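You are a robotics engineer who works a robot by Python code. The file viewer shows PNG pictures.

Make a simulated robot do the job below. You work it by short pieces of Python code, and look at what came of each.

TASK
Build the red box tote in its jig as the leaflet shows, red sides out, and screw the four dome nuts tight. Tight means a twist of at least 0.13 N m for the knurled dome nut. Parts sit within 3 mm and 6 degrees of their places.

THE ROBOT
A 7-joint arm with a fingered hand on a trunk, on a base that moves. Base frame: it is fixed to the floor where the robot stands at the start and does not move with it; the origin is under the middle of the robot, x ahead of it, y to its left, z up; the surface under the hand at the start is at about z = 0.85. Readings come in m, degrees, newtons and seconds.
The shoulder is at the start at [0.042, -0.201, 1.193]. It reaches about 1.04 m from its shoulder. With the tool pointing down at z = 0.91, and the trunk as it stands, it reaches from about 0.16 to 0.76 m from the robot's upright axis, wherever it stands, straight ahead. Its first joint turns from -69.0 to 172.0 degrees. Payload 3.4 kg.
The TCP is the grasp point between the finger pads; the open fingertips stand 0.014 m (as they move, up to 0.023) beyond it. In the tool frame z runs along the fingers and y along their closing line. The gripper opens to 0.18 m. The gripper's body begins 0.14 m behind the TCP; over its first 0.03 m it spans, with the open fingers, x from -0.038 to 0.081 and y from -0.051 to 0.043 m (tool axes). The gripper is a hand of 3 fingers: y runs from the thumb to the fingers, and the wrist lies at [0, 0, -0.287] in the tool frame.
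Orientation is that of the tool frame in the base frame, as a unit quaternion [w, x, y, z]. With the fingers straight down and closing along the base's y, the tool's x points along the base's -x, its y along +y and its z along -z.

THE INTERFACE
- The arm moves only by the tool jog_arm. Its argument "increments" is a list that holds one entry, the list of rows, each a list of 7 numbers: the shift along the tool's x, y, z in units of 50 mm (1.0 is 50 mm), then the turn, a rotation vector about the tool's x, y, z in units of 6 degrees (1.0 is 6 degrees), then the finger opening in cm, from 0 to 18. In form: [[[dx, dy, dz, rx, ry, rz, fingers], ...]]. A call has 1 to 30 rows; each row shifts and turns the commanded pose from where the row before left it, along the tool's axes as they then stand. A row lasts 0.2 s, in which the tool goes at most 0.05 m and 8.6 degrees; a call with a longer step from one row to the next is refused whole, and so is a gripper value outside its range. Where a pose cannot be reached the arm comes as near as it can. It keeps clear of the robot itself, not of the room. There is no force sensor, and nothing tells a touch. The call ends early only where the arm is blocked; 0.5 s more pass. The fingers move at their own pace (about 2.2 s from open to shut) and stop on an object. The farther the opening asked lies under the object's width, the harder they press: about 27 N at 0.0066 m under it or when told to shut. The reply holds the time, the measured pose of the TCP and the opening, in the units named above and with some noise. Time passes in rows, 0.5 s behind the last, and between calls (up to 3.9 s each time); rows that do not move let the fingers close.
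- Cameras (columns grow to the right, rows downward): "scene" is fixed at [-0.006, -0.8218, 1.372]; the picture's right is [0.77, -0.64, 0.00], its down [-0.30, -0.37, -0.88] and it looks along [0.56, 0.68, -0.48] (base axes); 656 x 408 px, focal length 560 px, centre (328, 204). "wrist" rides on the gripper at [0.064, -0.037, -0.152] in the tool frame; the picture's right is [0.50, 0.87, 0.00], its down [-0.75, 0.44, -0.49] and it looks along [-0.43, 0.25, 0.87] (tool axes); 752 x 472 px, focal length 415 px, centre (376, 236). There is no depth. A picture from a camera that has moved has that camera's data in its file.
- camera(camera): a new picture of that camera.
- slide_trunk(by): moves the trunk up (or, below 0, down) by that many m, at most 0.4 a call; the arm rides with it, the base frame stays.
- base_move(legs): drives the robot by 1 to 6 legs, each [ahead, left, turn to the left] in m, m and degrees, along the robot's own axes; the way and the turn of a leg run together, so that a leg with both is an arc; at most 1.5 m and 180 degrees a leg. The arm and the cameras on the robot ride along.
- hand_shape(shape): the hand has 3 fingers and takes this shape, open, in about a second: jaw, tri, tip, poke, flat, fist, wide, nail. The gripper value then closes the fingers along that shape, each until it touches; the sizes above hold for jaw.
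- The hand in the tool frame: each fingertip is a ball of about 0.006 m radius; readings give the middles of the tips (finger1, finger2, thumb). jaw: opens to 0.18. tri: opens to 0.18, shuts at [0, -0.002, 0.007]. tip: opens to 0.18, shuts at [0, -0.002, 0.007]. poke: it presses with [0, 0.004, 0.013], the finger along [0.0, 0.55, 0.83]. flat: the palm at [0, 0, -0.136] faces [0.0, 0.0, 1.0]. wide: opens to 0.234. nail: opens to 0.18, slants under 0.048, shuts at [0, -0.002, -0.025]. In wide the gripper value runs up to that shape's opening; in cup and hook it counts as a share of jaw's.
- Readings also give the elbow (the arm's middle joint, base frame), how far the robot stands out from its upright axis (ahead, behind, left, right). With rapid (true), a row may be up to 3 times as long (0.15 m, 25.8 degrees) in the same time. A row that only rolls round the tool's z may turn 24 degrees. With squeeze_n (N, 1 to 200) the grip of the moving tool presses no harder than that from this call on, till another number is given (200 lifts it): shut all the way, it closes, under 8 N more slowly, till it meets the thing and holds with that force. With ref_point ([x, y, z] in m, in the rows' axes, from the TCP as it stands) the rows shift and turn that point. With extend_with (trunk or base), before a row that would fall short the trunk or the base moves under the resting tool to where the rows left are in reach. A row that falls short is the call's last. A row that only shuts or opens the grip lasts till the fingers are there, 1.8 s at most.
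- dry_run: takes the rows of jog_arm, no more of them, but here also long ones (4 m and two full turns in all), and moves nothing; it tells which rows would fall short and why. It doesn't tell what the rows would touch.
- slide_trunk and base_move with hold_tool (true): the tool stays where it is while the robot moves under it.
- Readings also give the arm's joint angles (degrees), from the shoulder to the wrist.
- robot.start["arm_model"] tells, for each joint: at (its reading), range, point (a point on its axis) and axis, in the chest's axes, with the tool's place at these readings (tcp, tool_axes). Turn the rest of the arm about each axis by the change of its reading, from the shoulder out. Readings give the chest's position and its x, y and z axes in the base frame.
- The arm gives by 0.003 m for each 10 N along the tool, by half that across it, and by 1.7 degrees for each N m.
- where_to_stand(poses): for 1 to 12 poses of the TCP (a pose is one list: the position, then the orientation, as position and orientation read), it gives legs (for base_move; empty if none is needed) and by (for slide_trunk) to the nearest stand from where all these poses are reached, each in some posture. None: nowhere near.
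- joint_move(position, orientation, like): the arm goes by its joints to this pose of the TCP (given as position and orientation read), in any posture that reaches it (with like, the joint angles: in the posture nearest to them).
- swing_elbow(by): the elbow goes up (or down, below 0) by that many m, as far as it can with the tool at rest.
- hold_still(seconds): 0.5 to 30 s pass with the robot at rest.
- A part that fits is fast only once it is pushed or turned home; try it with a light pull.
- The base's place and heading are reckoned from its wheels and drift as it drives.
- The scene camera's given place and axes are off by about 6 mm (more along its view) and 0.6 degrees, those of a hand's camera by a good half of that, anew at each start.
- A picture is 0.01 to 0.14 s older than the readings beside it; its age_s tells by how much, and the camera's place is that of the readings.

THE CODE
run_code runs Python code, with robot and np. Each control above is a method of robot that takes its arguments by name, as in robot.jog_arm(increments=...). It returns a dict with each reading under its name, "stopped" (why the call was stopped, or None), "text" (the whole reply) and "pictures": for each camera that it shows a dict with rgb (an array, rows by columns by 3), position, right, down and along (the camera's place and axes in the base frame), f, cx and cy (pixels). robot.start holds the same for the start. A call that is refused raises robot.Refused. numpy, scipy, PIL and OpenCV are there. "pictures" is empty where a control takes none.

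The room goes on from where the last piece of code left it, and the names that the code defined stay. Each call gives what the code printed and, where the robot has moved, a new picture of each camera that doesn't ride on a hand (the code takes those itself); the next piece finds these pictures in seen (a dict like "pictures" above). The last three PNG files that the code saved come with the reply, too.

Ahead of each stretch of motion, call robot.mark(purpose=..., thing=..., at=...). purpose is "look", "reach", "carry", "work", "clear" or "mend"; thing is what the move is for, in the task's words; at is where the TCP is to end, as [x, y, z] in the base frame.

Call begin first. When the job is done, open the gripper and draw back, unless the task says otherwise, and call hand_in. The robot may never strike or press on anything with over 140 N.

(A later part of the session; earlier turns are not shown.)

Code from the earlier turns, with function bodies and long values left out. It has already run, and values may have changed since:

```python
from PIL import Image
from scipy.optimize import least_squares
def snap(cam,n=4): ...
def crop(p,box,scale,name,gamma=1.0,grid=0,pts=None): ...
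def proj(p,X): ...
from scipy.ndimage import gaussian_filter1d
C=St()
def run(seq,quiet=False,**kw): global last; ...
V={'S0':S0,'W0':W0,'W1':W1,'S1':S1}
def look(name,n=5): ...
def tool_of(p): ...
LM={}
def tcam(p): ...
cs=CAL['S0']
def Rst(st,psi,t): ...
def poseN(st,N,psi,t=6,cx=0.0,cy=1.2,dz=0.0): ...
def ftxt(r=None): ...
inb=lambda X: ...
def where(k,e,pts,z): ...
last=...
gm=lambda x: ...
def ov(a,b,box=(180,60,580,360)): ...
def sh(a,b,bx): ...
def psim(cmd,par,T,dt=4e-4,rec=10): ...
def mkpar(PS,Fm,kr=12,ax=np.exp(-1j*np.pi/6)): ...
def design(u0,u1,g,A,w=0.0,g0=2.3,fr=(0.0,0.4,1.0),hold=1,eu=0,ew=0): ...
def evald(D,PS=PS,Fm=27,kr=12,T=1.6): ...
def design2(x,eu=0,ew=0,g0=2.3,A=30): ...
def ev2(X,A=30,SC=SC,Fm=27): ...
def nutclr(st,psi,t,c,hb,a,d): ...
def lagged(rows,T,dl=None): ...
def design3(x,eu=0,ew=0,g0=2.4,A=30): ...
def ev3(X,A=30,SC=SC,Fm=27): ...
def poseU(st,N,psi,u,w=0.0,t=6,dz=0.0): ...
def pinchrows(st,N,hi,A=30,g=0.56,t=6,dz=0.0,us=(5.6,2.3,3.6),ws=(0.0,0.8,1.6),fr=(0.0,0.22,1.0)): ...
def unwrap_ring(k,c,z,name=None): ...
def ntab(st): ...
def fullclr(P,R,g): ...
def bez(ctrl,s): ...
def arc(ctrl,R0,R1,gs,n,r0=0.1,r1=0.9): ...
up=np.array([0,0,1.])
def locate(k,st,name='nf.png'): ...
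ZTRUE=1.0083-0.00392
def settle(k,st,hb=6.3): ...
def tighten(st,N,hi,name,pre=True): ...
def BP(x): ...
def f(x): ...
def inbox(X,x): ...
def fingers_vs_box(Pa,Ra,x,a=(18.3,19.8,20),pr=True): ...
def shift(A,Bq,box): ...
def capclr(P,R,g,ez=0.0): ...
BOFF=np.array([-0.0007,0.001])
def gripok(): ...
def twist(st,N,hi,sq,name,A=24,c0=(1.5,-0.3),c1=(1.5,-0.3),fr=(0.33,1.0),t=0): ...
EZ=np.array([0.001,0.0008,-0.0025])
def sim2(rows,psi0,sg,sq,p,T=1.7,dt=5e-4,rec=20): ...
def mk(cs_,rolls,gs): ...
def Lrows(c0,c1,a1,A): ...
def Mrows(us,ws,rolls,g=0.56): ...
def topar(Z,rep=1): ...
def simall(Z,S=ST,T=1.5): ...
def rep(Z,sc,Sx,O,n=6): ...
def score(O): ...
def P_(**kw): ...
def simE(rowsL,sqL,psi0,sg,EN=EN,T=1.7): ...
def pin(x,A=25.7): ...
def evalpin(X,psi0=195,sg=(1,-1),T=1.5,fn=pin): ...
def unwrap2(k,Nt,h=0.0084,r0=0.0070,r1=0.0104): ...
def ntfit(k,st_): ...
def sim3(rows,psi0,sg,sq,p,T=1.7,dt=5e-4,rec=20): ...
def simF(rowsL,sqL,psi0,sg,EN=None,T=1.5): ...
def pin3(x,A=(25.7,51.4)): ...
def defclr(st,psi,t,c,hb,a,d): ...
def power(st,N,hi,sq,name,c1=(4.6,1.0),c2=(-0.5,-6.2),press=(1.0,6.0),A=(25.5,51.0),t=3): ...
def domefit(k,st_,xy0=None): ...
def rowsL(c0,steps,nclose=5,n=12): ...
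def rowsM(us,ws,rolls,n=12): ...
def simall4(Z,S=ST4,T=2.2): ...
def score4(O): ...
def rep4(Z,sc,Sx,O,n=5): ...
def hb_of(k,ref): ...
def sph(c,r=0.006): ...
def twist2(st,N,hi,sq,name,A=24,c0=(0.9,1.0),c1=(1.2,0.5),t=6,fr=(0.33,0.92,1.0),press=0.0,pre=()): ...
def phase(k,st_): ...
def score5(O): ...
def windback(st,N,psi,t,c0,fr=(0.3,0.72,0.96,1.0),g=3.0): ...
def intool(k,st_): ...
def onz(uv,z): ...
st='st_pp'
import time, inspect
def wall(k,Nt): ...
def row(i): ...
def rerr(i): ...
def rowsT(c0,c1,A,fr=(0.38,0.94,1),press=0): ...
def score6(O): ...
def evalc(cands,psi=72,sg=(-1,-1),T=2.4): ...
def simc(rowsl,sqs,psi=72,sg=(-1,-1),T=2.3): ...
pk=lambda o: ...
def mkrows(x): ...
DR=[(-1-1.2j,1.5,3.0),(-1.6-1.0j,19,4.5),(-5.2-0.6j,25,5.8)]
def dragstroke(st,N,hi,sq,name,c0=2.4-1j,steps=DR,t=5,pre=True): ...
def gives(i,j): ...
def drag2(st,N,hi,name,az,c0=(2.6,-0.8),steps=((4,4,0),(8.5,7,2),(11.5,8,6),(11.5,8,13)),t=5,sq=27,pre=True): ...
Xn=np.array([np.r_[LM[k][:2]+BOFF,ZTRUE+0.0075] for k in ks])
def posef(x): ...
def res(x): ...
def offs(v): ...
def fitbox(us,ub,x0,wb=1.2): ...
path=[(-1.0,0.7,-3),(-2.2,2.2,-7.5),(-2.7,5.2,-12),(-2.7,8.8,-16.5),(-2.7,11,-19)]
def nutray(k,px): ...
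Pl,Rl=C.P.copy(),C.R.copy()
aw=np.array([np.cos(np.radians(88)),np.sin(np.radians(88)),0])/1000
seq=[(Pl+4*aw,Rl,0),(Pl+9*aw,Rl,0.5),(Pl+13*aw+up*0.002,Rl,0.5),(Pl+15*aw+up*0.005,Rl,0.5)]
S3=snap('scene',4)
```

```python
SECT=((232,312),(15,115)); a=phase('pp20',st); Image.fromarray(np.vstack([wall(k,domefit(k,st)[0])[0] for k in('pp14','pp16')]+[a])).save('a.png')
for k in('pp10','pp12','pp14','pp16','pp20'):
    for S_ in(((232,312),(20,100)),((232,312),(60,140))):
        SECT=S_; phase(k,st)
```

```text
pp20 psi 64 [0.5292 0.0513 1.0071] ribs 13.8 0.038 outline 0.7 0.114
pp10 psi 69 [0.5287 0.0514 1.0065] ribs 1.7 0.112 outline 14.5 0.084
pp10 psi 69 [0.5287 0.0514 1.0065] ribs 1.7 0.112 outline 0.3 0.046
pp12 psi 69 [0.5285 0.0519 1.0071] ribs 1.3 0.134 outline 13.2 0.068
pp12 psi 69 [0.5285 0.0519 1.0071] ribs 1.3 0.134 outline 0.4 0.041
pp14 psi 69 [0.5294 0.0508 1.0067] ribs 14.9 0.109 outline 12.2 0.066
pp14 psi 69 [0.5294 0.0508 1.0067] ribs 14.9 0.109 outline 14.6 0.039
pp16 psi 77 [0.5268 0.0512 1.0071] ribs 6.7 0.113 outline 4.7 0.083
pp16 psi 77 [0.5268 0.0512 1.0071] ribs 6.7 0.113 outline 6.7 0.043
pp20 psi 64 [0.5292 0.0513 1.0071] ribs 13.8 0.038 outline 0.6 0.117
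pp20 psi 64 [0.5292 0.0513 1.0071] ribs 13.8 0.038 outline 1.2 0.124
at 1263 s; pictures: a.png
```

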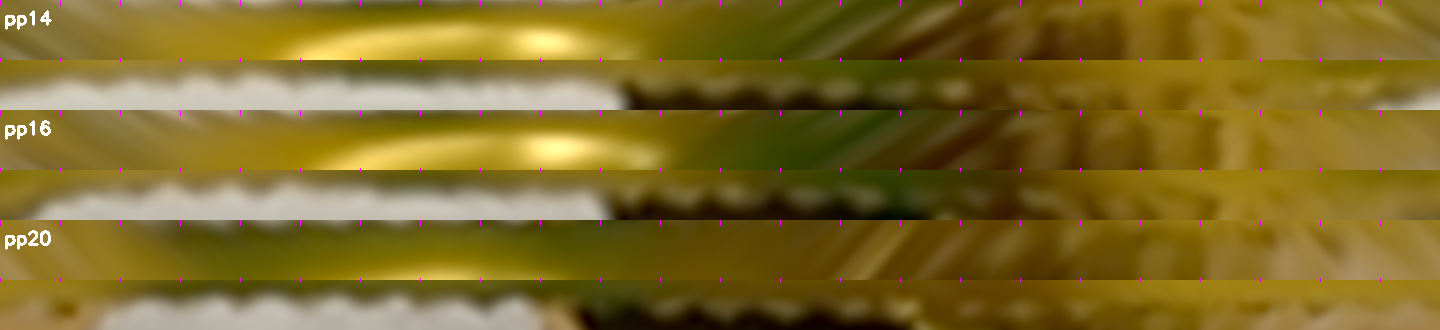

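```python
PK7=['mu','v0','k','kr','ct','fs','ff','Kn','W','kzf','tr','sig','A0']
LO7=np.log([0.3,0.3,0.9,0.05,0.035,0.75,0.7,5.5,3.5,2.0,0.15,1.5,8]); HI7=np.log([1.2,25,3.0,2.5,0.25,1.25,1.05,9,10,12,0.6,14,40])
def par7(Z): X=np.exp(LO7+(HI7-LO7)*Z); return {k:X[:,j] for j,k in enumerate(PK7)}
INW={'st_nn':(350,80),'st_np':(350,260),'st_pn':(170,80),'st_pp':(170,260)}
def sim7(rows,psi0,inw,sq,p,A0,hb0,T=2.6,dt=1e-3,rec=20):
    """rows (n,m,5): hand x,y (start tool frame, nut at 0), roll, gap cm, press. out: tau,A,a3,d2,c2,Fz,bx,by,lean_y,X,hb3"""
    f4=np.float32; n,m=rows.shape[:2]; tt=np.arange(0,T+0.03,0.01); x=np.clip(tt/0.2,0,m-1-1e-9); i=x.astype(int); f=(x-i)[None,:,None]
    X=rows[:,i]*(1-f)+rows[:,i+1]*f; G=rows[:,np.minimum(i+1,m-1),3].astype(f4); X=gaussian_filter1d(X,6,axis=1,mode='nearest').astype(f4); sh_=np.maximum(np.arange(len(tt))-20,0); X=X[:,sh_]
    AL=np.radians(X[...,2]); H=X[...,0]+1j*X[...,1]; ZP=X[...,4]; g=lambda k:p[k][:,None].astype(f4)
    mu,v0,k,kr,ct,Kn,kzf,tr=[g(q) for q in('mu','v0','k','kr','ct','Kn','kzf','tr')]; W=p['W'].astype(f4); sig=p['sig'].astype(f4)
    Fq=((sq*p['fs'])[:,None]*np.c_[p['ff'],p['ff'],np.ones(n)]).astype(f4); soft=np.array([1,1,0],f4)[None]; e0=np.exp(1j*np.radians([30,150,270]))[None].astype(np.complex64)
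    tl=lambda A:np.exp(1j*np.radians(psi0+180-A)).astype(np.complex64); ex_,ey_,wy=tl(inw[:,0]),tl(inw[:,1]),tl(90.)
    s=np.ones((n,3),f4)*(6.5+5*G[:,:1]); a=s.copy(); d=0*a; zf=0*a; ft=0*a; fv=0*a; F=0*a; tch=a<0; A=np.array(A0,f4).copy(); dA=0*A
    bx=0*A; by=0*A; vx=0*A; vy=0*A; za=0*A; ty=0*A; xa=np.zeros(n,np.complex64); Bp=None; out=[]; kt=12.
    for it in range(int(T/dt)):
        x=it*dt/0.01; i=int(x); f=f4(x-i); h=H[:,i]*(1-f)+H[:,i+1]*f; al=AL[:,i]*(1-f)+AL[:,i+1]*f; zp=ZP[:,i]*(1-f)+ZP[:,i+1]*f; e=e0*np.exp(1j*al)[:,None]
        hh=h+xa+ty*wy-bx*ex_-by*ey_; rel=hh[:,None]+(a+1j*d)*e; bz=0.62*np.maximum(bx-0.8,0)+1.35*np.maximum(by-0.8,0); hb=(hb0-zp+za-bz)[:,None]+zf
        if Bp is None: Bp=rel; alp=al; hp_=hb
        R=np.abs(rel)+1e-6; nn=rel/R; pen=np.maximum(14.2-R,0); N_=Kn*pen; rn=8.5-pen/2; vs=((rel-Bp)*np.conj(nn)).imag-(R-rn)*(al-alp)[:,None]-rn*dA[:,None]; vz=hb-hp_; Bp=rel; alp=al; hp_=hb
        den=1+kt*dt*v0/np.maximum(N_,1e-3); ft=(ft+kt*vs)/den; fv=(fv+kt*vz)/den; sc_=np.minimum(1,mu*N_/(np.hypot(ft,fv)+1e-6)); ft*=sc_; fv*=sc_
        Fn=(-N_+1j*ft)*nn; loc=-Fn*np.conj(e); shut=G[:,i:i+1]<1.2; tch=(tch|(N_>1))&shut; tg=6.5+5*G[:,i:i+1]
        s=np.where(tch,s+(a-s)*np.where(F<0.97*Fq,dt/0.05,0).astype(f4),s+np.clip(tg-s,-41*dt,41*dt)); F=np.clip(F+np.where(tch.sum(1,keepdims=True)>=2,1,-3).astype(f4)*Fq*dt/tr,0,Fq)
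        Fi=F*np.where(shut,tch,True)+np.where(tch,kr,2.0)*(a-s); a=np.clip(a+dt*(loc.real-Fi)/ct,-6,30); d=np.clip(d+soft*dt*(loc.imag-k*d)/ct,-11.8,11.8)
        flo=8*np.maximum(2.0-hb,0); up_=flo-fv; zf=zf+dt*(up_-kzf*zf)/0.15; Fz=up_.sum(1); za=za+dt*(Fz-3.3*za)/0.25
        Ft=Fn.sum(1); xa=xa+dt*(-Ft-6.7*xa)/0.45; ty=ty+dt*(-(Ft*np.conj(wy)).real-4.5*ty)/0.5
        tau=(ft*rn).sum(1); dA=dt*np.maximum(tau-8-sig*A,0)/4; A=A+np.degrees(dA); Fd=np.maximum(Fz,-0.4*W)
        rx=np.clip(bx/0.8,-1,1)*(0.33*W+np.where(bx>0,0.62,0.06)*Fd); ry=np.clip(by/0.8,-1,1)*(0.7*W+np.where(by>0,1.35,0.06)*Fd); M=W*7e-5
        vx=(vx+dt*((Ft*np.conj(ex_)).real-rx)/M)/(1+dt*0.04/M); vy=(vy+dt*((Ft*np.conj(ey_)).real-ry)/M)/(1+dt*0.04/M); bx=bx+dt*vx; by=by+dt*vy
        if it%rec==0: c=-hh*np.exp(-1j*al); out.append(np.c_[tau,A,a,d[:,:2],c.real,c.imag,Fz,bx,by,ty,(Ft*np.exp(-1j*al)).real,hb[:,2]])
    return np.array(out)
def mk7(c0,steps,tail=(),m=14,ncl=4,g0=3.0):
    r=[[-c0.real,-c0.imag,0,g0,0]]+[[-c0.real,-c0.imag,0,0,0]]*ncl
    for st_ in list(steps)+list(tail):
        c,A,z=st_[:3]; h=-c*np.exp(1j*np.radians(A)); r.append([h.real,h.imag,A,st_[3] if len(st_)>3 else 0,z])
    return np.array(r+[r[-1]]*(m-len(r)),float)
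def stT(c0,c1,A,fr=(0.38,0.94,1)): return [(c0+(c1-c0)*f,A*f,0) for f in fr]
def stD(c0,hi,az,steps): return [(c0-D*np.exp(1j*np.radians(hi-A+180-az)),A,p) for D,p,A in steps]
# name: rows, psi0, nut, squeeze, start level (deg above A0), n moving rows
DS={'E':(mk7(0.8j,[(0.8j,15,0),(0.8j,34,0)]),134,'st_nn',12,0,2),
 'I':(mk7(-0.2+.7j,[(1j,16,0),(1.3j,36,0)]),254,'st_nn',12,0,2),
 'J':(mk7(1.2j,[(1.9+1.2j,22,0),(4+1.2j,46,0)]),255,'st_nn',13,0,2),
 'K':(mk7(1+1.3j,[(1+1.3j,3,4),(1+1.3j,15,4)]),249,'st_nn',17,0,2),
 'L':(mk7(1.2+1.2j,[(1.1+1.1j,8,0),(.9+1j,24,0)]),249,'st_nn',12,0,2),
 'R':(mk7(1.6-.7j,[(1.6-.5j,8,0),(1.5-.3j,24,0)]),242,'st_pn',15,0,2),
 'U':(mk7(1+1.4j,[(4.6+1j,25.5,1),(-.5-6.2j,51,6)]),198,'st_np',13,-7,2),
 'X':(mk7(.9+1j,stT(.9+1j,1.2+.5j,24,(0.33,.92,1))),168,'st_np',12,2,3),
 'Y':(mk7(.8+.8j,stT(.8+.8j,2+.3j,32)),176,'st_np',16,2,3),
 'Z':(mk7(.3+1.3j,stT(.3+1.3j,1.2+0j,32)),69,'st_pp',16,-1.2,3),
 'a':(mk7(2.4-1j,DR),69,'st_pp',27,0,3),
 'b':(mk7(2.9-.6j,stD(2.9-.6j,77,260,((4,4,0),(8.5,7,2),(11.5,8,6),(11.5,8,13)))),77,'st_pp',27,7.6,4)}
def run7(Z,D,T=2.6,hb=6.6):
    n=len(Z); K=list(D); p=par7(np.tile(Z,(len(K),1))); rp=lambda f:np.concatenate([np.repeat(np.array(f(D[k]),float)[None],n,0) for k in K])
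    o=sim7(rp(lambda v:v[0]),rp(lambda v:v[1]),rp(lambda v:INW[v[2]]),rp(lambda v:v[3]),p,p['A0']+rp(lambda v:v[4]),hb,T=T)
    return {k:o[:,i*n:(i+1)*n] for i,k in enumerate(K)}
t0=time.time(); Zt=np.random.default_rng(1).random((100,13)); O=run7(Zt,DS); print(time.time()-t0, O['a'].shape, np.isnan(O['a']).any())
Zt=(np.log([[0.5,1.5,1.5,0.5,0.08,1,0.95,7.3,5.5,5,0.3,4.5,17]])-LO7)/(HI7-LO7); O=run7(Zt,DS)
for k in DS: j=int((0.8+0.2*DS[k][5]+0.45)/0.02); print(k,'pk %.0f'%O[k][:,0,0].max(),O[k][j,0].round(1))
```

```text
7.575312614440918 (130, 100, 15) False
E pk 94 [80.3 19.  12.4 12.9 11.  -4.2 -3.7  0.4  1.6  0.  -0.5 -0.2  0.2  0.6  6.6]
I pk 91 [76.7 18.5 11.8 13.2 10.9 -4.2 -4.2 -0.1  1.7  0.   0.1 -0.1  0.1 -0.3  6.6]
J pk 97 [24.8 19.8 17.   7.9  5.1 -4.7  1.4  5.1  6.4  3.9  3.3 -1.8  1.   0.7  6.4]
K pk 74 [64.4 17.  14.5 10.8  9.5 -3.2 -1.2  2.6  2.   9.6  0.6  0.2 -0.5  5.2  6.2]
L pk 101 [90.7 20.5 16.  11.   9.5 -3.3 -2.6  3.4  2.4  2.1  2.2  0.3 -0.5  4.   6.5]
R pk 98 [85.5 20.  15.7  7.5 11.9 -1.9 -3.5  4.7 -1.   0.9 -1.5  1.1 -1.1  5.   6.6]
U pk 118 [97.  24.3 12.4 10.  13.6 -6.6 -0.6  2.  -1.8 12.   0.   0.5  2.7  4.8  4.8]
X pk 100 [92.5 20.3 15.6 10.7 10.3 -4.  -2.6  3.3  1.6  0.3  1.   0.6  0.8  3.2  6.6]
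Y pk 101 [90.2 20.5 15.2  9.3  9.7 -5.2 -4.2  4.1  1.3  0.3  1.1  0.6  0.8  3.2  6.6]
Z pk 90 [79.2 18.3 14.3 10.7  8.9 -5.4 -3.9  3.3  2.4  2.7  2.6 -0.  -0.1  2.3  6.5]
a pk 94 [35.2 19.1 -6.  -6.  -6.   0.   0.   9.  12.9 27.4 16.7  0.2  1.8 19.8  1.3]
b pk 80 [-4.9 24.6 -6.   2.3 -6.   2.6  4.9  5.9 -6.3 20.5 -3.   4.3  7.  29.4  1.2]
at 1263 s; pictures: none, as the robot has not moved
```

```python
OBS={'E':((12.2,12.4,11.1,-4.4,-3.9),1.0,0.5),'I':((10.4,13,10.2,-3.7,-4.8),1.5,0),'K':((12,12.9,8.6,-4,-2.9),1.6,0),'L':((12.7,12.7,11.4,-2.2,-1.6),1.2,0),'X':((13.9,12.4,10.4,-3.7,-3.8),1.0,0),'Y':((13.1,9.9,11.3,-5.6,-4.6),1.0,0),'Z':((12.8,10.4,12.1,-4,-4.4),1.0,1.2),'a':((11.7,4.3,9.3,-2.1,-5.3),1.2,7.6)}
def score7(O,Z):
    S={}; jj=lambda k:int((0.8+0.2*DS[k][5]+0.5)/0.02); hub=lambda r:np.where(np.abs(r)<2,r*r,4*np.abs(r)-4).clip(0,14)
    for k,(m,s,dA) in OBS.items():
        o=O[k]; S[k]=hub((o[jj(k),:,2:7]-np.array(m))/s).sum(1)*0.7+hub((o[-1,:,1]-o[0,:,1]-dA)/1.5)*(2 if k=='a' else 0.6)
    S['a']+=hub((O['a'][jj('a'),:,12]-5.0)/0.8)+3*(O['a'][-1,:,2:5].mean(1)<5)
    dA=O['b'][-1,:,1]-O['b'][0,:,1]; S['b']=np.minimum(hub((dA-4.6)/2),hub((dA-19.6)/3)+1)+2*(O['b'][jj('b')+3,:,5]<5)
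    for k in 'JRU': S[k]=2.0*(O[k][jj(k)+6,:,2:5].mean(1)>7)
    S['mu']=((np.log(par7(Z)['mu'])-np.log(0.75))/0.45)**2
    return sum(S.values()),S
rng=np.random.default_rng(2); t0=time.time(); Z7=rng.random((500,13)); O=run7(Z7,DS,T=2.3); S7=score7(O,Z7)[0]; print(np.sort(S7)[:8].round(1),time.time()-t0)
def step7(n=300,ne=25,infl=1.0):
    global Z7,S7
    e_=Z7[np.argsort(S7)[:ne]]; Zn=np.clip(e_[rng.integers(ne,size=n)]+infl*0.6*(e_[rng.integers(ne,size=n)]-e_[rng.integers(ne,size=n)])+0.03*rng.standard_normal((n,13)),0,1)
    Z7=np.vstack([Z7,Zn]); S7=np.r_[S7,score7(run7(Zn,DS,T=2.3),Zn)[0]]; print(np.sort(S7)[[0,5,24]].round(1),'%.0fs'%(time.time()-t0))
step7(); step7()
```

```text
[71.1 71.9 78.5 80.1 82.  82.2 82.4 83.6] 23.153594255447388
[52.5 57.5 74.5] 38s
[48.3 52.3 57.5] 52s
at 1263 s; pictures: none, as the robot has not moved
```

```python
t0=time.time()
for _ in range(4): step7()
def rep7(n=12):
    Zb=Z7[np.argsort(S7)[:n]]; O=run7(Zb,DS,T=2.3); sc_,S=score7(O,Zb); p=par7(Zb)
    for i in range(n): print('%.1f'%sc_[i],' '.join('%s %.2f'%(k,v[i]) for k,v in p.items()),'|',' '.join('%s:%.0f'%(k,v[i]) for k,v in S.items()),'| lvl0 %.0f'%(8+p['sig'][i]*p['A0'][i]),' '.join('%s %.0f/%.1f'%(k,O[k][:,i,0].max(),O[k][-1,i,1]-O[k][0,i,1]) for k in 'ZUab'))
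    return O
O=rep7()
```

```text
[45.3 48.1 50.5] 15s
[44.2 45.7 48.2] 31s
[40.8 44.5 45.9] 47s
[39.7 41.6 44.3] 58s
39.7 mu 0.58 v0 0.30 k 1.59 kr 1.75 ct 0.20 fs 0.95 ff 1.03 Kn 7.28 W 6.42 kzf 2.97 tr 0.20 sig 4.54 A0 26.13 | E:0 I:1 K:4 L:5 X:3 Y:2 Z:6 a:10 b:2 J:2 R:2 U:2 mu:0 | lvl0 127 Z 128/1.3 U 154/12.9 a 161/7.6 b 184/5.0
40.5 mu 0.59 v0 0.47 k 1.28 kr 2.50 ct 0.10 fs 0.93 ff 0.99 Kn 6.41 W 7.30 kzf 4.57 tr 0.33 sig 5.81 A0 16.07 | E:0 I:1 K:4 L:6 X:2 Y:2 Z:7 a:10 b:2 J:2 R:2 U:2 mu:0 | lvl0 101 Z 101/1.0 U 128/11.5 a 143/7.2 b 165/3.3
40.8 mu 0.58 v0 0.42 k 1.57 kr 2.50 ct 0.10 fs 0.99 ff 0.95 Kn 6.70 W 7.85 kzf 8.12 tr 0.25 sig 5.58 A0 17.63 | E:0 I:1 K:4 L:5 X:2 Y:3 Z:7 a:10 b:3 J:2 R:2 U:2 mu:0 | lvl0 106 Z 113/2.4 U 134/12.0 a 150/7.7 b 166/3.1
41.2 mu 0.66 v0 0.42 k 1.46 kr 1.99 ct 0.18 fs 0.88 ff 1.02 Kn 6.66 W 8.05 kzf 3.87 tr 0.36 sig 3.07 A0 40.00 | E:0 I:1 K:4 L:6 X:3 Y:2 Z:7 a:10 b:2 J:2 R:2 U:2 mu:0 | lvl0 131 Z 130/0.7 U 148/12.6 a 153/7.0 b 172/5.7
41.4 mu 0.55 v0 0.43 k 1.83 kr 2.01 ct 0.18 fs 1.03 ff 0.93 Kn 7.55 W 8.47 kzf 4.48 tr 0.22 sig 5.17 A0 23.29 | E:0 I:1 K:4 L:4 X:2 Y:3 Z:7 a:11 b:3 J:2 R:2 U:2 mu:0 | lvl0 129 Z 133/2.1 U 147/10.5 a 164/6.8 b 181/2.5
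41.6 mu 0.54 v0 0.30 k 1.63 kr 2.17 ct 0.17 fs 0.95 ff 0.98 Kn 6.81 W 7.27 kzf 2.92 tr 0.17 sig 7.07 A0 14.14 | E:0 I:1 K:4 L:4 X:2 Y:2 Z:6 a:10 b:6 J:2 R:2 U:2 mu:1 | lvl0 108 Z 116/2.3 U 142/11.8 a 162/7.7 b 165/0.4
41.7 mu 0.56 v0 0.49 k 1.35 kr 2.01 ct 0.11 fs 0.94 ff 0.99 Kn 6.41 W 7.75 kzf 5.34 tr 0.29 sig 5.96 A0 14.65 | E:0 I:1 K:4 L:5 X:2 Y:2 Z:7 a:10 b:3 J:2 R:2 U:2 mu:0 | lvl0 95 Z 101/2.2 U 123/11.6 a 143/8.0 b 157/2.7
42.0 mu 0.64 v0 0.45 k 2.05 kr 1.74 ct 0.21 fs 0.90 ff 0.99 Kn 7.56 W 5.58 kzf 4.61 tr 0.15 sig 3.58 A0 39.91 | E:0 I:1 K:4 L:4 X:2 Y:4 Z:6 a:12 b:3 J:2 R:2 U:2 mu:0 | lvl0 151 Z 152/1.5 U 171/12.6 a 179/7.8 b 189/3.0
42.2 mu 0.67 v0 0.47 k 1.59 kr 2.50 ct 0.07 fs 0.94 ff 1.03 Kn 6.92 W 8.41 kzf 4.33 tr 0.42 sig 3.21 A0 38.59 | E:0 I:1 K:4 L:6 X:2 Y:2 Z:7 a:11 b:2 J:2 R:2 U:2 mu:0 | lvl0 132 Z 128/0.0 U 159/15.4 a 154/6.7 b 168/3.7
42.5 mu 0.56 v0 0.58 k 1.42 kr 2.11 ct 0.07 fs 0.98 ff 0.97 Kn 6.99 W 9.02 kzf 5.76 tr 0.26 sig 6.61 A0 13.54 | E:0 I:1 K:4 L:5 X:2 Y:2 Z:7 a:11 b:3 J:2 R:2 U:2 mu:0 | lvl0 98 Z 102/1.9 U 128/11.6 a 149/7.8 b 163/2.4
42.5 mu 0.58 v0 0.46 k 1.27 kr 1.55 ct 0.12 fs 0.91 ff 1.02 Kn 6.21 W 8.44 kzf 4.21 tr 0.32 sig 5.55 A0 16.32 | E:0 I:1 K:4 L:6 X:3 Y:3 Z:7 a:9 b:2 J:2 R:2 U:2 mu:0 | lvl0 99 Z 102/1.7 U 126/11.9 a 139/7.3 b 162/3.8
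42.7 mu 0.62 v0 0.55 k 1.82 kr 1.96 ct 0.25 fs 0.97 ff 0.89 Kn 6.96 W 6.86 kzf 6.63 tr 0.17 sig 3.46 A0 40.00 | E:0 I:1 K:4 L:4 X:2 Y:4 Z:7 a:12 b:3 J:2 R:2 U:2 mu:0 | lvl0 146 Z 148/1.6 U 159/10.3 a 168/6.3 b 183/3.0
at 1263 s; pictures: none, as the robot has not moved
```

```python
t0=time.time(); GOOD=Z7[np.argsort(S7)[:30]]
jj=lambda k:int((0.8+0.2*DS[k][5]+0.5)/0.02)
def score8(O,Z):
    s,S=score7(O,Z); s=0.45*s
    for k in 'JRU': o=O[k][jj(k):jj(k)+8]; s=s+np.clip(o[...,2:5].mean(2).min(0)-4,0,8)*0.9
    s=s+np.clip(9-O['b'][jj('b'):jj('b')+8,:,5].max(0),0,10)*0.5
    for k in 'EIXYZa': s=s+6*(O[k][jj(k)+8,:,2:5].mean(1)<6.5)
    return s
Z8=np.vstack([Z7[np.argsort(S7)[:500:5]],rng.random((200,13))]); S8=score8(run7(Z8,DS,T=2.3),Z8)
for _ in range(3):
    n=300; ne=25; e_=Z8[np.argsort(S8)[:ne]]; Zn=np.clip(e_[rng.integers(ne,size=n)]+0.7*(e_[rng.integers(ne,size=n)]-e_[rng.integers(ne,size=n)])+0.07*rng.standard_normal((n,13)),0,1)
    Z8=np.vstack([Z8,Zn]); S8=np.r_[S8,score8(run7(Zn,DS,T=2.3),Zn)]; print(np.sort(S8)[[0,5,24]].round(1),'%.0fs'%(time.time()-t0))
def rep8(n=10):
    Zb=Z8[np.argsort(S8)[:n]]; O=run7(Zb,DS,T=2.3); sc_,S=score7(O,Zb); p=par7(Zb)
    for i in range(n): print('%.1f'%sc_[i],' '.join('%s %.2f'%(k,v[i]) for k,v in p.items()),'| pops',''.join(k for k in DS if O[k][jj(k)+8,i,2:5].mean()<7),'b d1 %.0f'%O['b'][jj('b')+4,i,5],'| lvl0 %.0f'%(8+p['sig'][i]*p['A0'][i]),' '.join('%s %.0f/%.1f'%(k,O[k][:,i,0].max(),O[k][-1,i,1]-O[k][0,i,1]) for k in 'ZUab'))
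rep8()
```

```text
[41.8 42.8 44. ] 22s
[41.3 42.2 43.5] 33s
[41.3 42.  42.8] 44s
39.8 mu 0.63 v0 0.36 k 1.53 kr 2.50 ct 0.25 fs 0.98 ff 0.92 Kn 7.15 W 7.06 kzf 3.59 tr 0.15 sig 4.48 A0 29.95 | pops  b d1 3 | lvl0 142 Z 139/0.5 U 167/12.5 a 173/6.9 b 194/3.9
39.7 mu 0.58 v0 0.30 k 1.59 kr 1.75 ct 0.20 fs 0.95 ff 1.03 Kn 7.28 W 6.42 kzf 2.97 tr 0.20 sig 4.54 A0 26.13 | pops  b d1 2 | lvl0 127 Z 128/1.3 U 154/12.9 a 161/7.6 b 184/5.0
43.0 mu 0.63 v0 0.45 k 1.11 kr 2.13 ct 0.22 fs 0.91 ff 0.93 Kn 5.94 W 7.60 kzf 2.78 tr 0.17 sig 6.19 A0 16.29 | pops  b d1 3 | lvl0 109 Z 112/1.6 U 141/12.2 a 149/6.5 b 175/3.1
40.2 mu 0.62 v0 0.31 k 1.84 kr 2.45 ct 0.16 fs 0.98 ff 1.03 Kn 7.66 W 6.46 kzf 3.78 tr 0.15 sig 4.02 A0 32.65 | pops  b d1 2 | lvl0 139 Z 137/0.7 U 172/15.2 a 173/8.4 b 188/4.5
42.0 mu 0.63 v0 0.64 k 1.77 kr 2.32 ct 0.18 fs 1.02 ff 1.05 Kn 7.15 W 5.99 kzf 3.17 tr 0.15 sig 4.75 A0 26.78 | pops  b d1 2 | lvl0 135 Z 135/1.1 U 170/14.2 a 165/6.3 b 186/3.1
39.9 mu 0.62 v0 0.35 k 1.93 kr 2.50 ct 0.25 fs 0.98 ff 1.05 Kn 8.22 W 6.41 kzf 4.11 tr 0.15 sig 4.49 A0 34.46 | pops  b d1 2 | lvl0 163 Z 155/0.0 U 189/12.7 a 193/6.7 b 208/2.4
42.5 mu 0.58 v0 0.46 k 1.27 kr 1.55 ct 0.12 fs 0.91 ff 1.02 Kn 6.21 W 8.44 kzf 4.21 tr 0.32 sig 5.55 A0 16.32 | pops  b d1 3 | lvl0 99 Z 102/1.7 U 126/11.9 a 139/7.3 b 162/3.8
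43.3 mu 0.57 v0 0.36 k 1.14 kr 2.50 ct 0.25 fs 0.97 ff 0.91 Kn 6.57 W 7.25 kzf 2.00 tr 0.16 sig 5.24 A0 23.06 | pops  b d1 3 | lvl0 129 Z 117/0.0 U 142/9.4 a 160/6.0 b 184/3.0
42.5 mu 0.66 v0 0.64 k 1.17 kr 2.46 ct 0.09 fs 0.89 ff 0.98 Kn 5.72 W 7.56 kzf 2.75 tr 0.23 sig 4.64 A0 19.93 | pops  b d1 3 | lvl0 100 Z 98/0.7 U 132/13.8 a 135/7.5 b 161/5.5
43.3 mu 0.61 v0 0.73 k 0.94 kr 2.48 ct 0.05 fs 0.84 ff 1.05 Kn 5.50 W 8.81 kzf 3.60 tr 0.43 sig 5.28 A0 15.86 | pops  b d1 3 | lvl0 92 Z 75/0.0 U 107/10.0 a 130/7.3 b 153/4.0
at 1263 s; pictures: none, as the robot has not moved
```

```python
t0=time.time()
ENS7=np.vstack([GOOD[[0,1,4,6,10]],Z8[np.argsort(S8)[[8,9]]],(np.log([[0.5,1.5,1.5,0.5,0.08,1,0.95,7.3,5.5,5,0.3,4.5,17]])-LO7)/(HI7-LO7)])
ERR=np.array([0,0.8+0.8j,-0.8-0.8j,0.8-0.8j,-0.8+0.8j,1j,-1j,0])
def simS(rl,sqs,psi,stn,lvl=0,T=2.3,ens=None,err=None,hb=7.0):
    ens=ENS7 if ens is None else ens; err=ERR if err is None else err; n=len(ens); rows=np.repeat(np.array(rl),n,0); er=np.tile(err,len(rl)); rows[...,0]-=er.real[:,None]; rows[...,1]-=er.imag[:,None]
    p=par7(np.tile(ens,(len(rl),1))); o=sim7(rows,np.repeat(np.broadcast_to(psi,len(rl)),n).astype(float),np.tile(INW[stn],(len(rows),1)).astype(float),np.repeat(sqs,n).astype(float),p,p['A0']+lvl,hb,T=T)
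    return o.reshape(len(o),len(rl),n,-1)
lo=np.array([14,0,-2, 0,0,0, -9,-4,-9,-4,-9,-4, 0,0,0.]); hi_=np.array([27,4.2,1.5, 22,22,22, 5,3,5,3,5,3, 7,7,7.])
def stepsOf(x,Amax):
    A=np.cumsum(x[3:6]); A=A*min(1,Amax/max(A[-1],1)); return [(x[6+2*j]+1j*x[7+2*j],A[j],x[12+j]) for j in range(3)]
def rowsOf(x,Amax): s=stepsOf(x,Amax); return mk7(x[1]+1j*x[2],s,[s[-1],(0.5,s[-1][1],1,3.0),(1,s[-1][1],0,3.0)])
def penal(o):
    oo=o[40:82]; P=lambda v:np.maximum(0,v).mean(1)
    return P(-oo[...,5:7].min((0,3))-5.3)*2+P(oo[...,7].max(0)-5.0)*2+P(oo[...,8].max(0)-1.8)*3+P(oo[...,5:7].max((0,3))-0.8)*3+P(oo[...,10:12].max((0,3))-3)*0.7+P(-oo[...,10:12].min((0,3))-0.8)*3+P(4.2-oo[...,14].min(0))*3+P(-oo[...,8].min(0)-2.5)*2
def optim(psi,stn,Amax,gens=5,m0=None,lvl=0,seed=0):
    rng=np.random.default_rng(seed); m_=np.full(15,0.5) if m0 is None else (m0-lo)/(hi_-lo); s_=np.full(15,0.25 if m0 is None else 0.18)
    for gen in range(gens):
        U=np.clip(m_+s_*rng.standard_normal((260,15)),0,1); U[0]=m_; X=lo+(hi_-lo)*U; o=simS([rowsOf(x,Amax) for x in X],X[:,0],psi,stn,lvl,T=2.0); dA=o[-1,...,1]-o[0,...,1]; pen=penal(o)
        val=0.7*dA.mean(1)+0.3*dA.min(1)-pen; e_=np.argsort(-val)[:22]; m_=U[e_].mean(0); s_=0.85*U[e_].std(0)+0.2*s_
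    i=e_[0]; print(stn,psi,'val %.1f pen %.1f'%(val[i],pen[i]),X[i].round(1),'dA',dA[i].round(1),'pk',o[:,i,:,0].max(0).round(0),'%.0fs'%(time.time()-t0)); print('   mean',(lo+(hi_-lo)*m_).round(1)); return lo+(hi_-lo)*m_
xa_=np.array([27,2.4,-1,1.5,17.5,6,-1,-1.2,-1.6,-1,-5.2,-.6,3,4.5,5.8])
o=simS([rowsOf(xa_,34)],[27],69,'st_pp'); print('a',(o[-1,0,:,1]-o[0,0,:,1]).round(1),o[:,0,:,0].max(0).round(0),penal(o))
xnn=optim(256,'st_nn',32,m0=xa_)
```

```text
a [7.9 6.7 6.  1.5 4.  6.8 1.1 2.1] [165. 139. 160. 108. 121. 132.  99.  94.] [17.11]
st_nn 256 val 4.2 pen 1.5 [26.5  2.  -0.1  1.8 18.6  9.8 -3.8 -1.  -2.9  2.1 -5.7  0.3  2.3  3.8  5.5] dA [ 7.6  7.1  3.3  9.5  3.5  5.5  6.2 11.2] pk [162. 142. 146. 152. 118. 126. 125. 135.] 46s
   mean [26.1  1.9  0.1  4.  19.9  9.1 -0.5 -0.7 -3.6  1.3 -5.5  0.4  3.1  4.3  5.7]
at 1263 s; pictures: none, as the robot has not moved
```

```python
t0=time.time()
xpn=optim(342,'st_pn',30,m0=xa_,gens=5)
xpn_in=optim(272,'st_pn',16,m0=xa_,gens=4)
```

```text
st_pn 342 val 2.4 pen 0.6 [22.1  1.6  0.3  2.  22.   8.5 -0.2 -0.1 -1.5 -2.  -1.4 -2.5  2.6  4.7  5.7] dA [5.2 3.7 1.3 6.1 1.2 2.2 3.3 6.9] pk [150. 123. 135. 131. 105. 112. 109. 114.] 48s
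   mean [23.   1.5  0.   3.  20.  10.1  0.6 -0.9 -0.7 -1.9 -2.6 -1.9  2.4  5.5  6.1]
st_pn 272 val 2.5 pen 1.0 [27.   1.9 -0.   3.7 18.2  9.4  1.7 -2.1 -6.5  0.2 -6.9  0.3  2.2  4.8  5.4] dA [ 4.8  5.3  0.   6.6  0.6  5.7  6.3 10.3] pk [149. 133. 128. 135. 102. 127. 125. 131.] 80s
   mean [26.7  1.7 -0.   3.9 15.8  6.2  1.3 -1.  -5.5  0.  -6.2  0.2  3.6  4.2  5.8]
at 1263 s; pictures: none, as the robot has not moved
```

```python
np.set_printoptions(linewidth=200,suppress=True)
O=run7(ENS7[[0,1,3,5]],{k:DS[k] for k in 'ab'},T=2.4)
print('tau A a1 a2 a3 d1 d2 cx cy Fz bx by lean X hb')
for k in 'ab':
    for m in (0,1):
        for j in (45,55,60,65,70,75,80,85,90,100,115): print(k,m,'%.1f'%(j*0.02),O[k][j,m].round(1))
```

```text
tau A a1 a2 a3 d1 d2 cx cy Fz bx by lean X hb
a 0 0.9 [40.5 26.1 12.5  5.6 11.8  1.5 -0.1  4.9 -2.2  0.4 -0.3  0.9  1.1  4.7  6.6]
a 0 1.1 [68.2 26.1 12.2  5.8 11.7  1.6  0.   4.4 -2.2  5.3  0.1  0.8  1.8 11.5  6.4]
a 0 1.2 [106.1  26.1  12.1   5.9  11.7   1.4  -0.    4.2  -2.4   8.    0.3   0.8   2.4  14.8   6.4]
a 0 1.3 [135.3  27.6  12.3   5.8  11.6   0.5  -0.5   4.4  -2.7   9.6   0.5   0.7   2.9  17.1   6.3]
a 0 1.4 [146.8  30.2  12.4   5.5  11.5  -0.3  -0.9   4.4  -3.   11.6   0.9   0.8   3.3  21.2   6.3]
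a 0 1.5 [154.2  31.9  12.5   5.6  11.3  -0.6  -1.3   4.3  -2.9  14.6   1.7   0.7   3.8  25.3   6.2]
a 0 1.6 [160.5  33.4  12.5   5.7  11.1  -0.5  -1.6   4.2  -2.6  16.4   2.6   0.7   4.4  27.    6.1]
a 0 1.7 [159.   33.7  12.6   5.7  10.9  -0.4  -1.8   4.3  -2.5  16.3   3.    0.7   4.6  26.3   6.1]
a 0 1.8 [155.   33.7  12.7   5.7  10.9  -0.4  -1.8   4.3  -2.4  16.3   3.1   0.7   4.6  26.1   6.1]
a 0 2.0 [153.8  33.7  12.7   5.8  10.8  -0.3  -1.9   4.3  -2.4  16.2   3.1   0.7   4.6  26.    6.1]
a 0 2.3 [153.3  33.7  12.7   5.8  10.9  -0.3  -1.9   4.3  -2.4  16.2   3.1   0.7   4.6  25.9   6.1]
a 1 0.9 [31.7 16.1 12.5  5.7 11.4  1.6 -0.2  4.6 -1.8  0.1 -0.2  0.7  1.   4.4  6.6]
a 1 1.1 [59.8 16.1 12.2  6.  11.3  1.7 -0.   4.2 -1.9  5.8  0.2  0.7  1.6 11.1  6.4]
a 1 1.2 [88.2 16.1 12.1  6.  11.3  1.4 -0.1  4.  -2.2  8.8  0.3  0.7  2.3 14.6  6.3]
a 1 1.3 [109.1  17.2  12.3   5.8  11.3   0.4  -0.6   4.2  -2.5  10.5   0.5   0.7   2.8  17.    6.3]
a 1 1.4 [120.9  19.2  12.4   5.5  11.2  -0.5  -1.1   4.2  -2.8  12.3   0.8   0.7   3.2  21.    6.2]
a 1 1.5 [132.5  21.2  12.4   5.6  11.   -0.7  -1.4   4.1  -2.7  15.7   1.6   0.7   3.7  25.3   6.1]
a 1 1.6 [142.3  23.   12.4   5.8  10.8  -0.5  -1.6   4.   -2.5  17.6   2.4   0.7   4.2  27.1   6.1]
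a 1 1.7 [141.4  23.3  12.5   5.8  10.7  -0.5  -1.8   4.   -2.4  17.5   2.8   0.6   4.4  26.5   6.1]
a 1 1.8 [139.   23.3  12.5   5.8  10.7  -0.5  -1.8   4.   -2.3  17.3   2.8   0.6   4.5  26.2   6.1]
a 1 2.0 [138.1  23.3  12.5   5.8  10.7  -0.4  -1.8   4.   -2.3  17.2   2.8   0.6   4.5  26.1   6. ]
a 1 2.3 [137.   23.3  12.4   5.9  10.7  -0.3  -1.8   3.9  -2.3  17.1   2.8   0.6   4.5  26.    6. ]
b 0 0.9 [43.7 33.7 12.8  5.1 11.4  1.9  0.2  5.5 -2.   0.4 -0.7  0.9  1.1  4.9  6.6]
b 0 1.1 [68.8 33.7 12.4  5.4 11.3  2.2  0.4  5.  -2.   7.2 -0.6  0.7  2.  12.9  6.4]
b 0 1.2 [93.3 33.7 12.1  5.7 11.2  2.4  0.5  4.5 -2.  11.3 -0.5  0.7  2.9 17.8  6.3]
b 0 1.3 [121.   33.7  11.9   6.   11.2   2.5   0.6   4.1  -2.   14.5  -0.4   0.8   3.9  23.    6.2]
b 0 1.4 [148.   33.7  11.7   6.2  11.1   2.5   0.6   3.8  -2.   17.   -0.2   0.8   5.   27.2   6.1]
b 0 1.5 [163.9  34.1  11.7   6.4  11.    2.5   0.5   3.7  -1.9  18.8  -0.1   1.    5.8  29.8   6.1]
b 0 1.6 [171.9  35.8  11.7   6.5  10.9   2.5   0.3   3.6  -1.8  19.8   0.    1.3   6.4  31.    6. ]
b 0 1.7 [180.4  37.7  11.8   6.5  10.8   2.5   0.1   3.7  -1.7  19.7   0.1   1.3   6.6  30.8   6. ]
b 0 1.8 [184.   38.7  12.    6.5  10.6   2.3  -0.2   3.8  -1.6  19.8   0.1   1.4   6.7  30.8   6. ]
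b 0 2.0 [173.   38.7  12.2   6.5  10.4   2.2  -0.5   3.9  -1.5  19.8   0.2   1.4   6.7  30.8   6. ]
b 0 2.3 [171.9  38.7  12.1   6.5  10.4   2.3  -0.5   3.9  -1.5  19.7   0.2   1.4   6.7  30.7   6. ]
b 1 0.9 [34.9 23.7 12.9  5.3 10.9  2.   0.   5.2 -1.6  0.2 -0.5  0.7  1.   4.6  6.6]
b 1 1.1 [63.3 23.7 12.5  5.6 10.8  2.3  0.3  4.7 -1.6  7.8 -0.4  0.6  1.9 12.3  6.4]
b 1 1.2 [86.2 23.7 12.2  5.8 10.7  2.5  0.4  4.3 -1.6 12.3 -0.3  0.6  2.8 17.4  6.2]
b 1 1.3 [110.9  23.7  12.    6.1  10.7   2.6   0.5   3.9  -1.6  15.8  -0.2   0.7   3.8  22.6   6.1]
b 1 1.4 [134.2  23.7  11.8   6.3  10.6   2.6   0.5   3.6  -1.6  18.3  -0.    0.7   4.9  27.    6.1]
b 1 1.5 [148.8  24.1  11.8   6.4  10.5   2.6   0.4   3.4  -1.6  19.3   0.    0.8   5.7  30.2   6. ]
b 1 1.6 [159.2  25.8  11.8   6.5  10.5   2.6   0.3   3.3  -1.5  19.9   0.1   0.8   6.4  31.8   6. ]
b 1 1.7 [164.8  27.   11.9   6.5  10.4   2.5  -0.    3.4  -1.4  19.6   0.1   0.8   6.7  31.4   6. ]
b 1 1.8 [158.4  27.   12.    6.6  10.3   2.3  -0.4   3.3  -1.3  19.4   0.2   0.8   6.7  30.8   5.9]
b 1 2.0 [151.3  27.   12.    6.8  10.3   2.4  -0.6   3.2  -1.1  19.3   0.2   0.8   6.6  30.5   5.8]
b 1 2.3 [149.9  27.   12.    6.8  10.3   2.5  -0.6   3.1  -1.1  19.2   0.2   0.8   6.6  30.3   5.7]
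at 1263 s; pictures: none, as the robot has not moved
```

```python
t0=time.time()
EN=ENS7[[0,1,3,5,6,7]]; ER=np.array([0.7+0.7j,-0.7-0.7j,0.7-0.7j,-0.7+0.7j,0.8j,-0.5j])
lo=np.array([16,0,-1.5, 0,0,0,0, -10,-5,-10,-5,-10,-5,-10,-5, 0,0,0,0.]); hi_=np.array([27,4,2, 20,20,20,20, 4,4,4,4,4,4,4,4, 9,9,9,9.])
def stepsOf(x,Amax):
    A=np.cumsum(x[3:7]); A=A*min(1,Amax/max(A[-1],1)); return [(x[7+2*j]+1j*x[8+2*j],A[j],x[15+j]) for j in range(4)]
def rowsOf(x,Amax): s=stepsOf(x,Amax); return mk7(x[1]+1j*x[2],s,[s[-1],(0.5,s[-1][1],1,3.0),(1,s[-1][1],0,3.0)])
def penal(o,detail=False):
    oo=o[40:92]; P=lambda v:np.maximum(0,v).mean(1)
    T_=[P(-oo[...,5:7].min((0,3))-5.0)*2,P(oo[...,7].max(0)-5.3)*2,P(np.abs(oo[...,8]).max(0)-2.2)*2,P(oo[15:,...,5:7].max((0,3))-1.2)*2.5,P(oo[...,10:12].max((0,3))-3.5)*0.7,P(-oo[...,10:12].min((0,3))-0.8)*3,P(4.5-oo[...,14].min(0))*3]
    return np.array(T_).T if detail else sum(T_)
def optim(psi,stn,Amax,m0,gens=5,lvl=3,seed=0,s0=0.15,n=280):
    rng=np.random.default_rng(seed); m_=(m0-lo)/(hi_-lo); s_=np.full(len(lo),s0)
    for gen in range(gens):
        U=np.clip(m_+s_*rng.standard_normal((n,len(lo))),0,1); U[0]=m_; X=lo+(hi_-lo)*U; o=simS([rowsOf(x,Amax) for x in X],X[:,0],psi,stn,lvl,T=2.0,ens=EN,err=ER); dA=o[-1,...,1]-o[0,...,1]; pen=penal(o)
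        pk_=o[...,0].max(0); p=par7(EN); ex_=(pk_-8)/p['sig']-p['A0']-lvl; dA2=np.where(dA>0.3,dA,np.minimum(ex_,0.3))
        val=0.7*dA2.mean(1)+0.3*dA2.min(1)-pen; e_=np.argsort(-val)[:25]; m_=U[e_].mean(0); s_=0.85*U[e_].std(0)+0.22*s_
    xm=lo+(hi_-lo)*m_; o=simS([rowsOf(xm,Amax)],[xm[0]],psi,stn,lvl,T=2.0,ens=EN,err=ER)
    print(stn,psi,'best %.1f'%val[e_[0]],xm[:3].round(1),[(complex(np.round(c,1)),round(float(A),1),round(float(p_),1)) for c,A,p_ in stepsOf(xm,Amax)]); print('  dA',(o[-1,0,:,1]-o[0,0,:,1]).round(1),'pk',o[:,0,:,0].max(0).round(0),'pen',penal(o,True).round(1),'%.0fs'%(time.time()-t0)); return xm
x0=np.array([26,2,0, 2,8,12,8, -2,-0.5,-5.5,0,-7.5,0.5,-7.5,1, 4,6.5,7,7])
xnn=optim(257,'st_nn',30,x0,gens=7)
```

```text
st_nn 257 best 4.9 [26.9  2.6  0.7] [((1.4+0.1j), 2.8, 3.5), ((-4.8+0.6j), 6.8, 4.2), ((-6+2.1j), 22.5, 4.6), ((-6.6+1.5j), 30.0, 7.1)]
  dA [ 8.2  2.9  7.9  3.2  3.9 12.6] pk [178. 136. 160. 129. 129. 155.] pen [[0.  0.1 0.1 0.5 0.  0.  0. ]] 54s
at 1263 s; pictures: none, as the robot has not moved
```

```python
t0=time.time()
x0=np.array([24,1.5,0, 2,8,12,8, -1,-1,-3,-2,-4.5,-2.5,-5,-2.5, 5,7.5,8,8])
xpn=optim(342,'st_pn',30,x0,gens=7)
```

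```text
st_pn 342 best 1.4 [25.4  2.1  0.7] [((0.5-0.8j), 4.5, 4.7), ((-0.4-2.3j), 6.2, 6.9), ((-4.6-1.7j), 24.6, 8.5), ((-4-1j), 30.0, 8.5)]
  dA [3.8 0.1 4.  0.2 0.  6.9] pk [158. 120. 139. 115. 106. 129.] pen [[0.  0.  0.  0.1 0.  0.  0. ]] 46s
at 1263 s; pictures: none, as the robot has not moved
```

```python
t0=time.time()
x0=np.array([26,2,0, 1,5,8,6, -2,-0.5,-5.5,0,-7.5,0.5,-7.5,1, 4,6.5,7,7])
xpn_in=optim(270,'st_pn',20,x0,gens=6)
Np=np.r_[LM['st_pn'][:2]+BOFF,1.0135]
for t in (5,10,15):
    print(t,[(psi,capclr(poseN('st_pn',Np,psi,t,2,0)[0]+EZ,Rst('st_pn',psi,t),2.6)[[0,2]].tolist(),capclr(poseN('st_pn',Np,psi,t,2,0,dz=-2)[0]+EZ,Rst('st_pn',psi,t),1.1)[[0,2]].tolist()) for psi in (264,270,276,304,310,316)])
```

```text
st_pn 270 best 3.9 [26.9  2.7  0.6] [((0.3+0.2j), 1.4, 2.2), ((-5.2+0.2j), 5.5, 5.0), ((-6.8+1.1j), 14.9, 5.4), ((-7.2+2.1j), 20.0, 8.1)]
  dA [ 6.   2.9  6.9  3.1  4.6 12.6] pk [167. 136. 154. 129. 132. 155.] pen [[0.  0.1 0.  1.2 0.  0.  0. ]] 31s
5 [(264, [1.7, 6.0], [-1.2, 6.5]), (270, [0.0, 2.6], [-1.1, 3.2]), (276, [-1.6, -0.9], [-1.0, -0.3]), (304, [-1.8, -6.8], [-1.0, -7.1]), (310, [-1.2, -3.0], [-0.7, -3.1]), (316, [-0.1, 0.7], [-0.6, 0.6])]
10 [(264, [2.1, 7.3], [-1.0, 8.4]), (270, [1.1, 4.2], [-1.2, 5.2]), (276, [-0.5, 0.8], [-1.2, 1.9]), (304, [-0.1, -8.3], [-1.1, -7.7]), (310, [0.5, -3.9], [-0.9, -4.0]), (316, [1.4, 0.1], [-0.7, -0.0])]
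15 [(264, [2.5, 8.7], [-1.6, 10.3]), (270, [2.2, 5.7], [-1.9, 7.4]), (276, [0.7, 2.5], [-1.8, 4.2]), (304, [1.0, -9.9], [-1.3, -6.3]), (310, [1.7, -5.2], [-1.2, -3.7]), (316, [2.6, -0.6], [-1.0, -0.2])]
at 1263 s; pictures: none, as the robot has not moved
```

```python
t0=time.time(); DL=2.0
def penal(o,detail=False):
    oo=o[40:92]; P=lambda v:np.maximum(0,v).mean(1)
    T_=[P(-oo[...,5:7].min((0,3))-5.0)*2,P(oo[...,7].max(0)-5.8)*2,P(np.abs(oo[...,8]).max(0)-2.0)*2,P(oo[15:,...,5:7].max((0,3))-DL)*3,P(oo[...,10:12].max((0,3))-3.5)*0.7,P(-oo[...,10:12].min((0,3))-0.8)*3,P(4.8-oo[...,14].min(0))*3]
    return np.array(T_).T if detail else sum(T_)
lo[7:15:2]=-12; hi_[1]=4.5
x0=np.array([27,3,0.7, 0,3,7,9, -1,0.3,-6,0.7,-8,1.5,-8,2, 4,6.5,7.5,8])
xnn2=optim(257,'st_nn',24,x0,gens=7,lvl=7,s0=0.12)
for nm,rows_ in (('b',DS['b'][0]),('xnn',rowsOf(xnn,30))):
    o=simS([rows_],[27],257,'st_nn',7,T=2.0,ens=EN,err=ER); print(nm,(o[-1,0,:,1]-o[0,0,:,1]).round(1),o[:,0,:,0].max(0).round(0),penal(o,True).round(1))
o=simS([rowsOf(xnn2,24)],[xnn2[0]],257,'st_nn',0,T=2.3,ens=EN,err=ER*0); print('from 0',(o[-1,0,:,1]-o[0,0,:,1]).round(1),o[:,0,:,0].max(0).round(0))
for j in (45,55,65,70,75,80,85,90,95,100,110): print('%.1f'%(j*.02),o[j,0,1].round(1))
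```

```text
st_nn 257 best 2.1 [26.9  3.   1.1] [((0.8+0.5j), 1.4, 3.6), ((-5.3+0.4j), 3.6, 4.8), ((-6.3+2.5j), 14.6, 5.8), ((-6.8+3.1j), 24.0, 8.1)]
  dA [ 5.2  0.5  4.5  0.7  1.  10.2] pk [183. 145. 163. 136. 134. 162.] pen [[0.  0.  0.1 0.4 0.  0.  0. ]] 54s
b [0.  0.1 0.  0.9 4.1 0. ] [ 84. 142. 110. 137. 151.  89.] [[0.  8.1 5.6 4.7 0.8 6.  5.2]]
xnn [4.6 0.  3.6 0.  0.  8.8] [180. 140. 158. 132. 127. 156.] [[0.  0.  0.2 0.1 0.  0.  0. ]]
from 0 [ 9.5  9.4  9.6 12.1 10.8 15.6] [170. 156. 153. 157. 149. 155.]
0.9 [22.7 16.1 14.5  6.8  9.1  1.   0.6  4.4  0.8  0.2 -0.1  0.4 -0.6  2.7  7. ]
1.1 [43.9 16.1 14.3  6.9  9.1  0.9  0.8  4.1  0.6  7.   0.1  0.4 -1.   7.3  6.8]
1.3 [98.5 16.1 13.7  7.3  9.2  0.7  1.2  3.3  0.1 11.3  0.3  0.7 -2.7 19.1  6.7]
1.4 [117.7  18.5  13.3   7.5   9.4   0.8   1.6   2.9   0.   13.1   0.4   0.9  -3.8  23.4   6.6]
1.5 [136.4  21.8  13.3   7.6   9.3   0.8   1.4   2.8   0.1  14.1   0.5   0.9  -4.5  25.    6.6]
1.6 [151.1  24.4  13.4   7.7   9.1   0.6   1.    2.8   0.2  15.8   0.6   0.8  -4.9  27.3   6.5]
1.7 [153.4  25.5  13.4   7.8   9.    0.1   0.6   2.8   0.2  18.4   0.6   0.7  -5.1  28.2   6.4]
1.8 [138.7  25.5  13.2   8.1   9.2  -0.1   0.2   2.4   0.3  19.6   0.7   0.6  -5.1  27.6   6.1]
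1.9 [ 5.6 25.5 15.7 12.9 12.8  0.3  0.6  0.3  1.   7.1  0.6  0.5 -4.  10.6  4.3]
2.0 [-6.5 25.5 20.5 16.4 16.2  0.1  0.9 -2.5  1.2  2.8  0.2  0.3 -2.3  3.2  1.9]
2.2 [ 0.  25.5 21.5 21.  21.3  0.   0.1  0.1  0.1  0.  -0.  -0.  -0.4  0.   5.4]
at 1263 s; pictures: none, as the robot has not moved
```

```python
t0=time.time()
ring_=np.r_[0,1.3*np.exp(1j*np.radians(np.arange(0,360,45)))]; EN2=np.repeat(ENS7[[0,1,5,7]],9,0); ER2=np.tile(ring_,4)
def robust(rows_,sq,psi,stn,lvl=0,j=92,nm='',T=2.2):
    o=simS([rows_],[sq],psi,stn,lvl,T=T,ens=EN2,err=ER2)[:,0]; oo=o[40:j]
    bad=(oo[...,2:5].mean(2).min(0)<7)|(oo[...,5:7].max((0,2))>5)|(np.hypot(oo[...,7],oo[...,8]).max(0)>8.5); pk_=o[...,0].max(0).reshape(4,9)
    print('%-5s'%nm,'slips',bad.reshape(4,9).sum(1),'by dir',bad.reshape(4,9).sum(0),'pk nominal',pk_[:,0].round(0),'median',np.median(pk_,1).round(0),'dA',(o[-1,:,1]-o[0,:,1]).reshape(4,9)[:,0].round(1))
for k in DS: robust(DS[k][0],DS[k][3],DS[k][1],DS[k][2],DS[k][4],j=jj(k)+5,nm=k,T=2.3)
robust(rowsOf(xnn2,24),27,257,'st_nn',nm='nn2')
x0=xnn2.copy(); xin2=optim(270,'st_pn',20,x0,gens=5,lvl=5,s0=0.1)
robust(rowsOf(xin2,20),xin2[0],270,'st_pn',nm='in2'); robust(rowsOf(xpn,30),xpn[0],342,'st_pn',nm='out')
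```

```text
E     slips [0 0 0 2] by dir [0 0 1 1 0 0 0 0 0] pk nominal [116.  91.  88.  94.] median [110.  91.  88.  86.] dA [0. 0. 0. 2.]
I     slips [0 0 0 2] by dir [0 0 1 1 0 0 0 0 0] pk nominal [115.  89.  86.  91.] median [107.  89.  86.  84.] dA [0.  0.  0.  1.5]
J     slips [0 0 0 5] by dir [1 1 1 1 1 0 0 0 0] pk nominal [124. 101. 102.  97.] median [124.  97.  94.  96.] dA [0.  0.  0.3 2.8]
K     slips [0 0 0 0] by dir [0 0 0 0 0 0 0 0 0] pk nominal [102.  77.  70.  74.] median [102.  77.  70.  72.] dA [0. 0. 0. 0.]
L     slips [0 0 0 2] by dir [0 0 1 1 0 0 0 0 0] pk nominal [121.  97.  95. 101.] median [113.  97.  95.  88.] dA [0.  0.  0.  3.5]
R     slips [1 0 0 2] by dir [0 1 0 0 0 0 0 0 2] pk nominal [146. 123. 116.  98.] median [132. 115. 110.  95.] dA [4.1 3.8 3.3 3. ]
U     slips [0 0 0 2] by dir [0 1 0 0 0 0 0 0 1] pk nominal [154. 128. 132. 118.] median [147. 128. 128. 108.] dA [12.9 11.5 13.8 14.3]
X     slips [0 0 0 0] by dir [0 0 0 0 0 0 0 0 0] pk nominal [118.  94.  94. 100.] median [118.  94.  94.  89.] dA [0.  0.  0.  1.3]
Y     slips [0 0 0 1] by dir [0 0 0 1 0 0 0 0 0] pk nominal [142. 114. 110. 101.] median [136. 106.  97.  98.] dA [1.3 0.2 0.1 1.5]
Z     slips [0 0 0 3] by dir [0 0 1 1 1 0 0 0 0] pk nominal [128. 101.  98.  90.] median [110.  90.  87.  90.] dA [1.3 1.  0.7 2.5]
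a     slips [4 3 3 5] by dir [1 4 2 0 0 0 0 4 4] pk nominal [161. 143. 135.  94.] median [144. 122. 119.  94.] dA [7.6 7.2 7.5 2.1]
b     slips [4 3 3 6] by dir [1 4 2 0 0 0 1 4 4] pk nominal [184. 165. 161.  80.] median [132. 128. 132. 101.] dA [5.  3.3 5.5 0. ]
nn2   slips [2 1 0 3] by dir [0 2 0 1 0 0 0 0 3] pk nominal [170. 157. 157. 155.] median [145. 138. 152. 110.] dA [ 9.6  9.5 12.1 15.7]
st_pn 270 best 3.4 [26.9  2.9  1. ] [((1.8+0.4j), 1.2, 3.5), ((-5.3-0.1j), 2.8, 5.4), ((-7.3+1.3j), 12.4, 5.3), ((-6.9+2.7j), 20.0, 8.1)]
  dA [ 5.1  2.1  5.5  2.4  3.5 12.5] pk [173. 143. 159. 135. 137. 164.] pen [[0.  0.  0.2 0.7 0.  0.  0. ]] 50s
in2   slips [2 2 0 4] by dir [0 3 0 1 1 0 0 0 3] pk nominal [169. 155. 152. 156.] median [146. 136. 147. 109.] dA [ 9.3  9.2 11.  15.8]
out   slips [1 0 0 2] by dir [0 1 0 0 0 0 0 0 2] pk nominal [152. 129. 126. 123.] median [139. 119. 122. 102.] dA [5.5 4.8 5.6 8.5]
at 1263 s; pictures: none, as the robot has not moved
```

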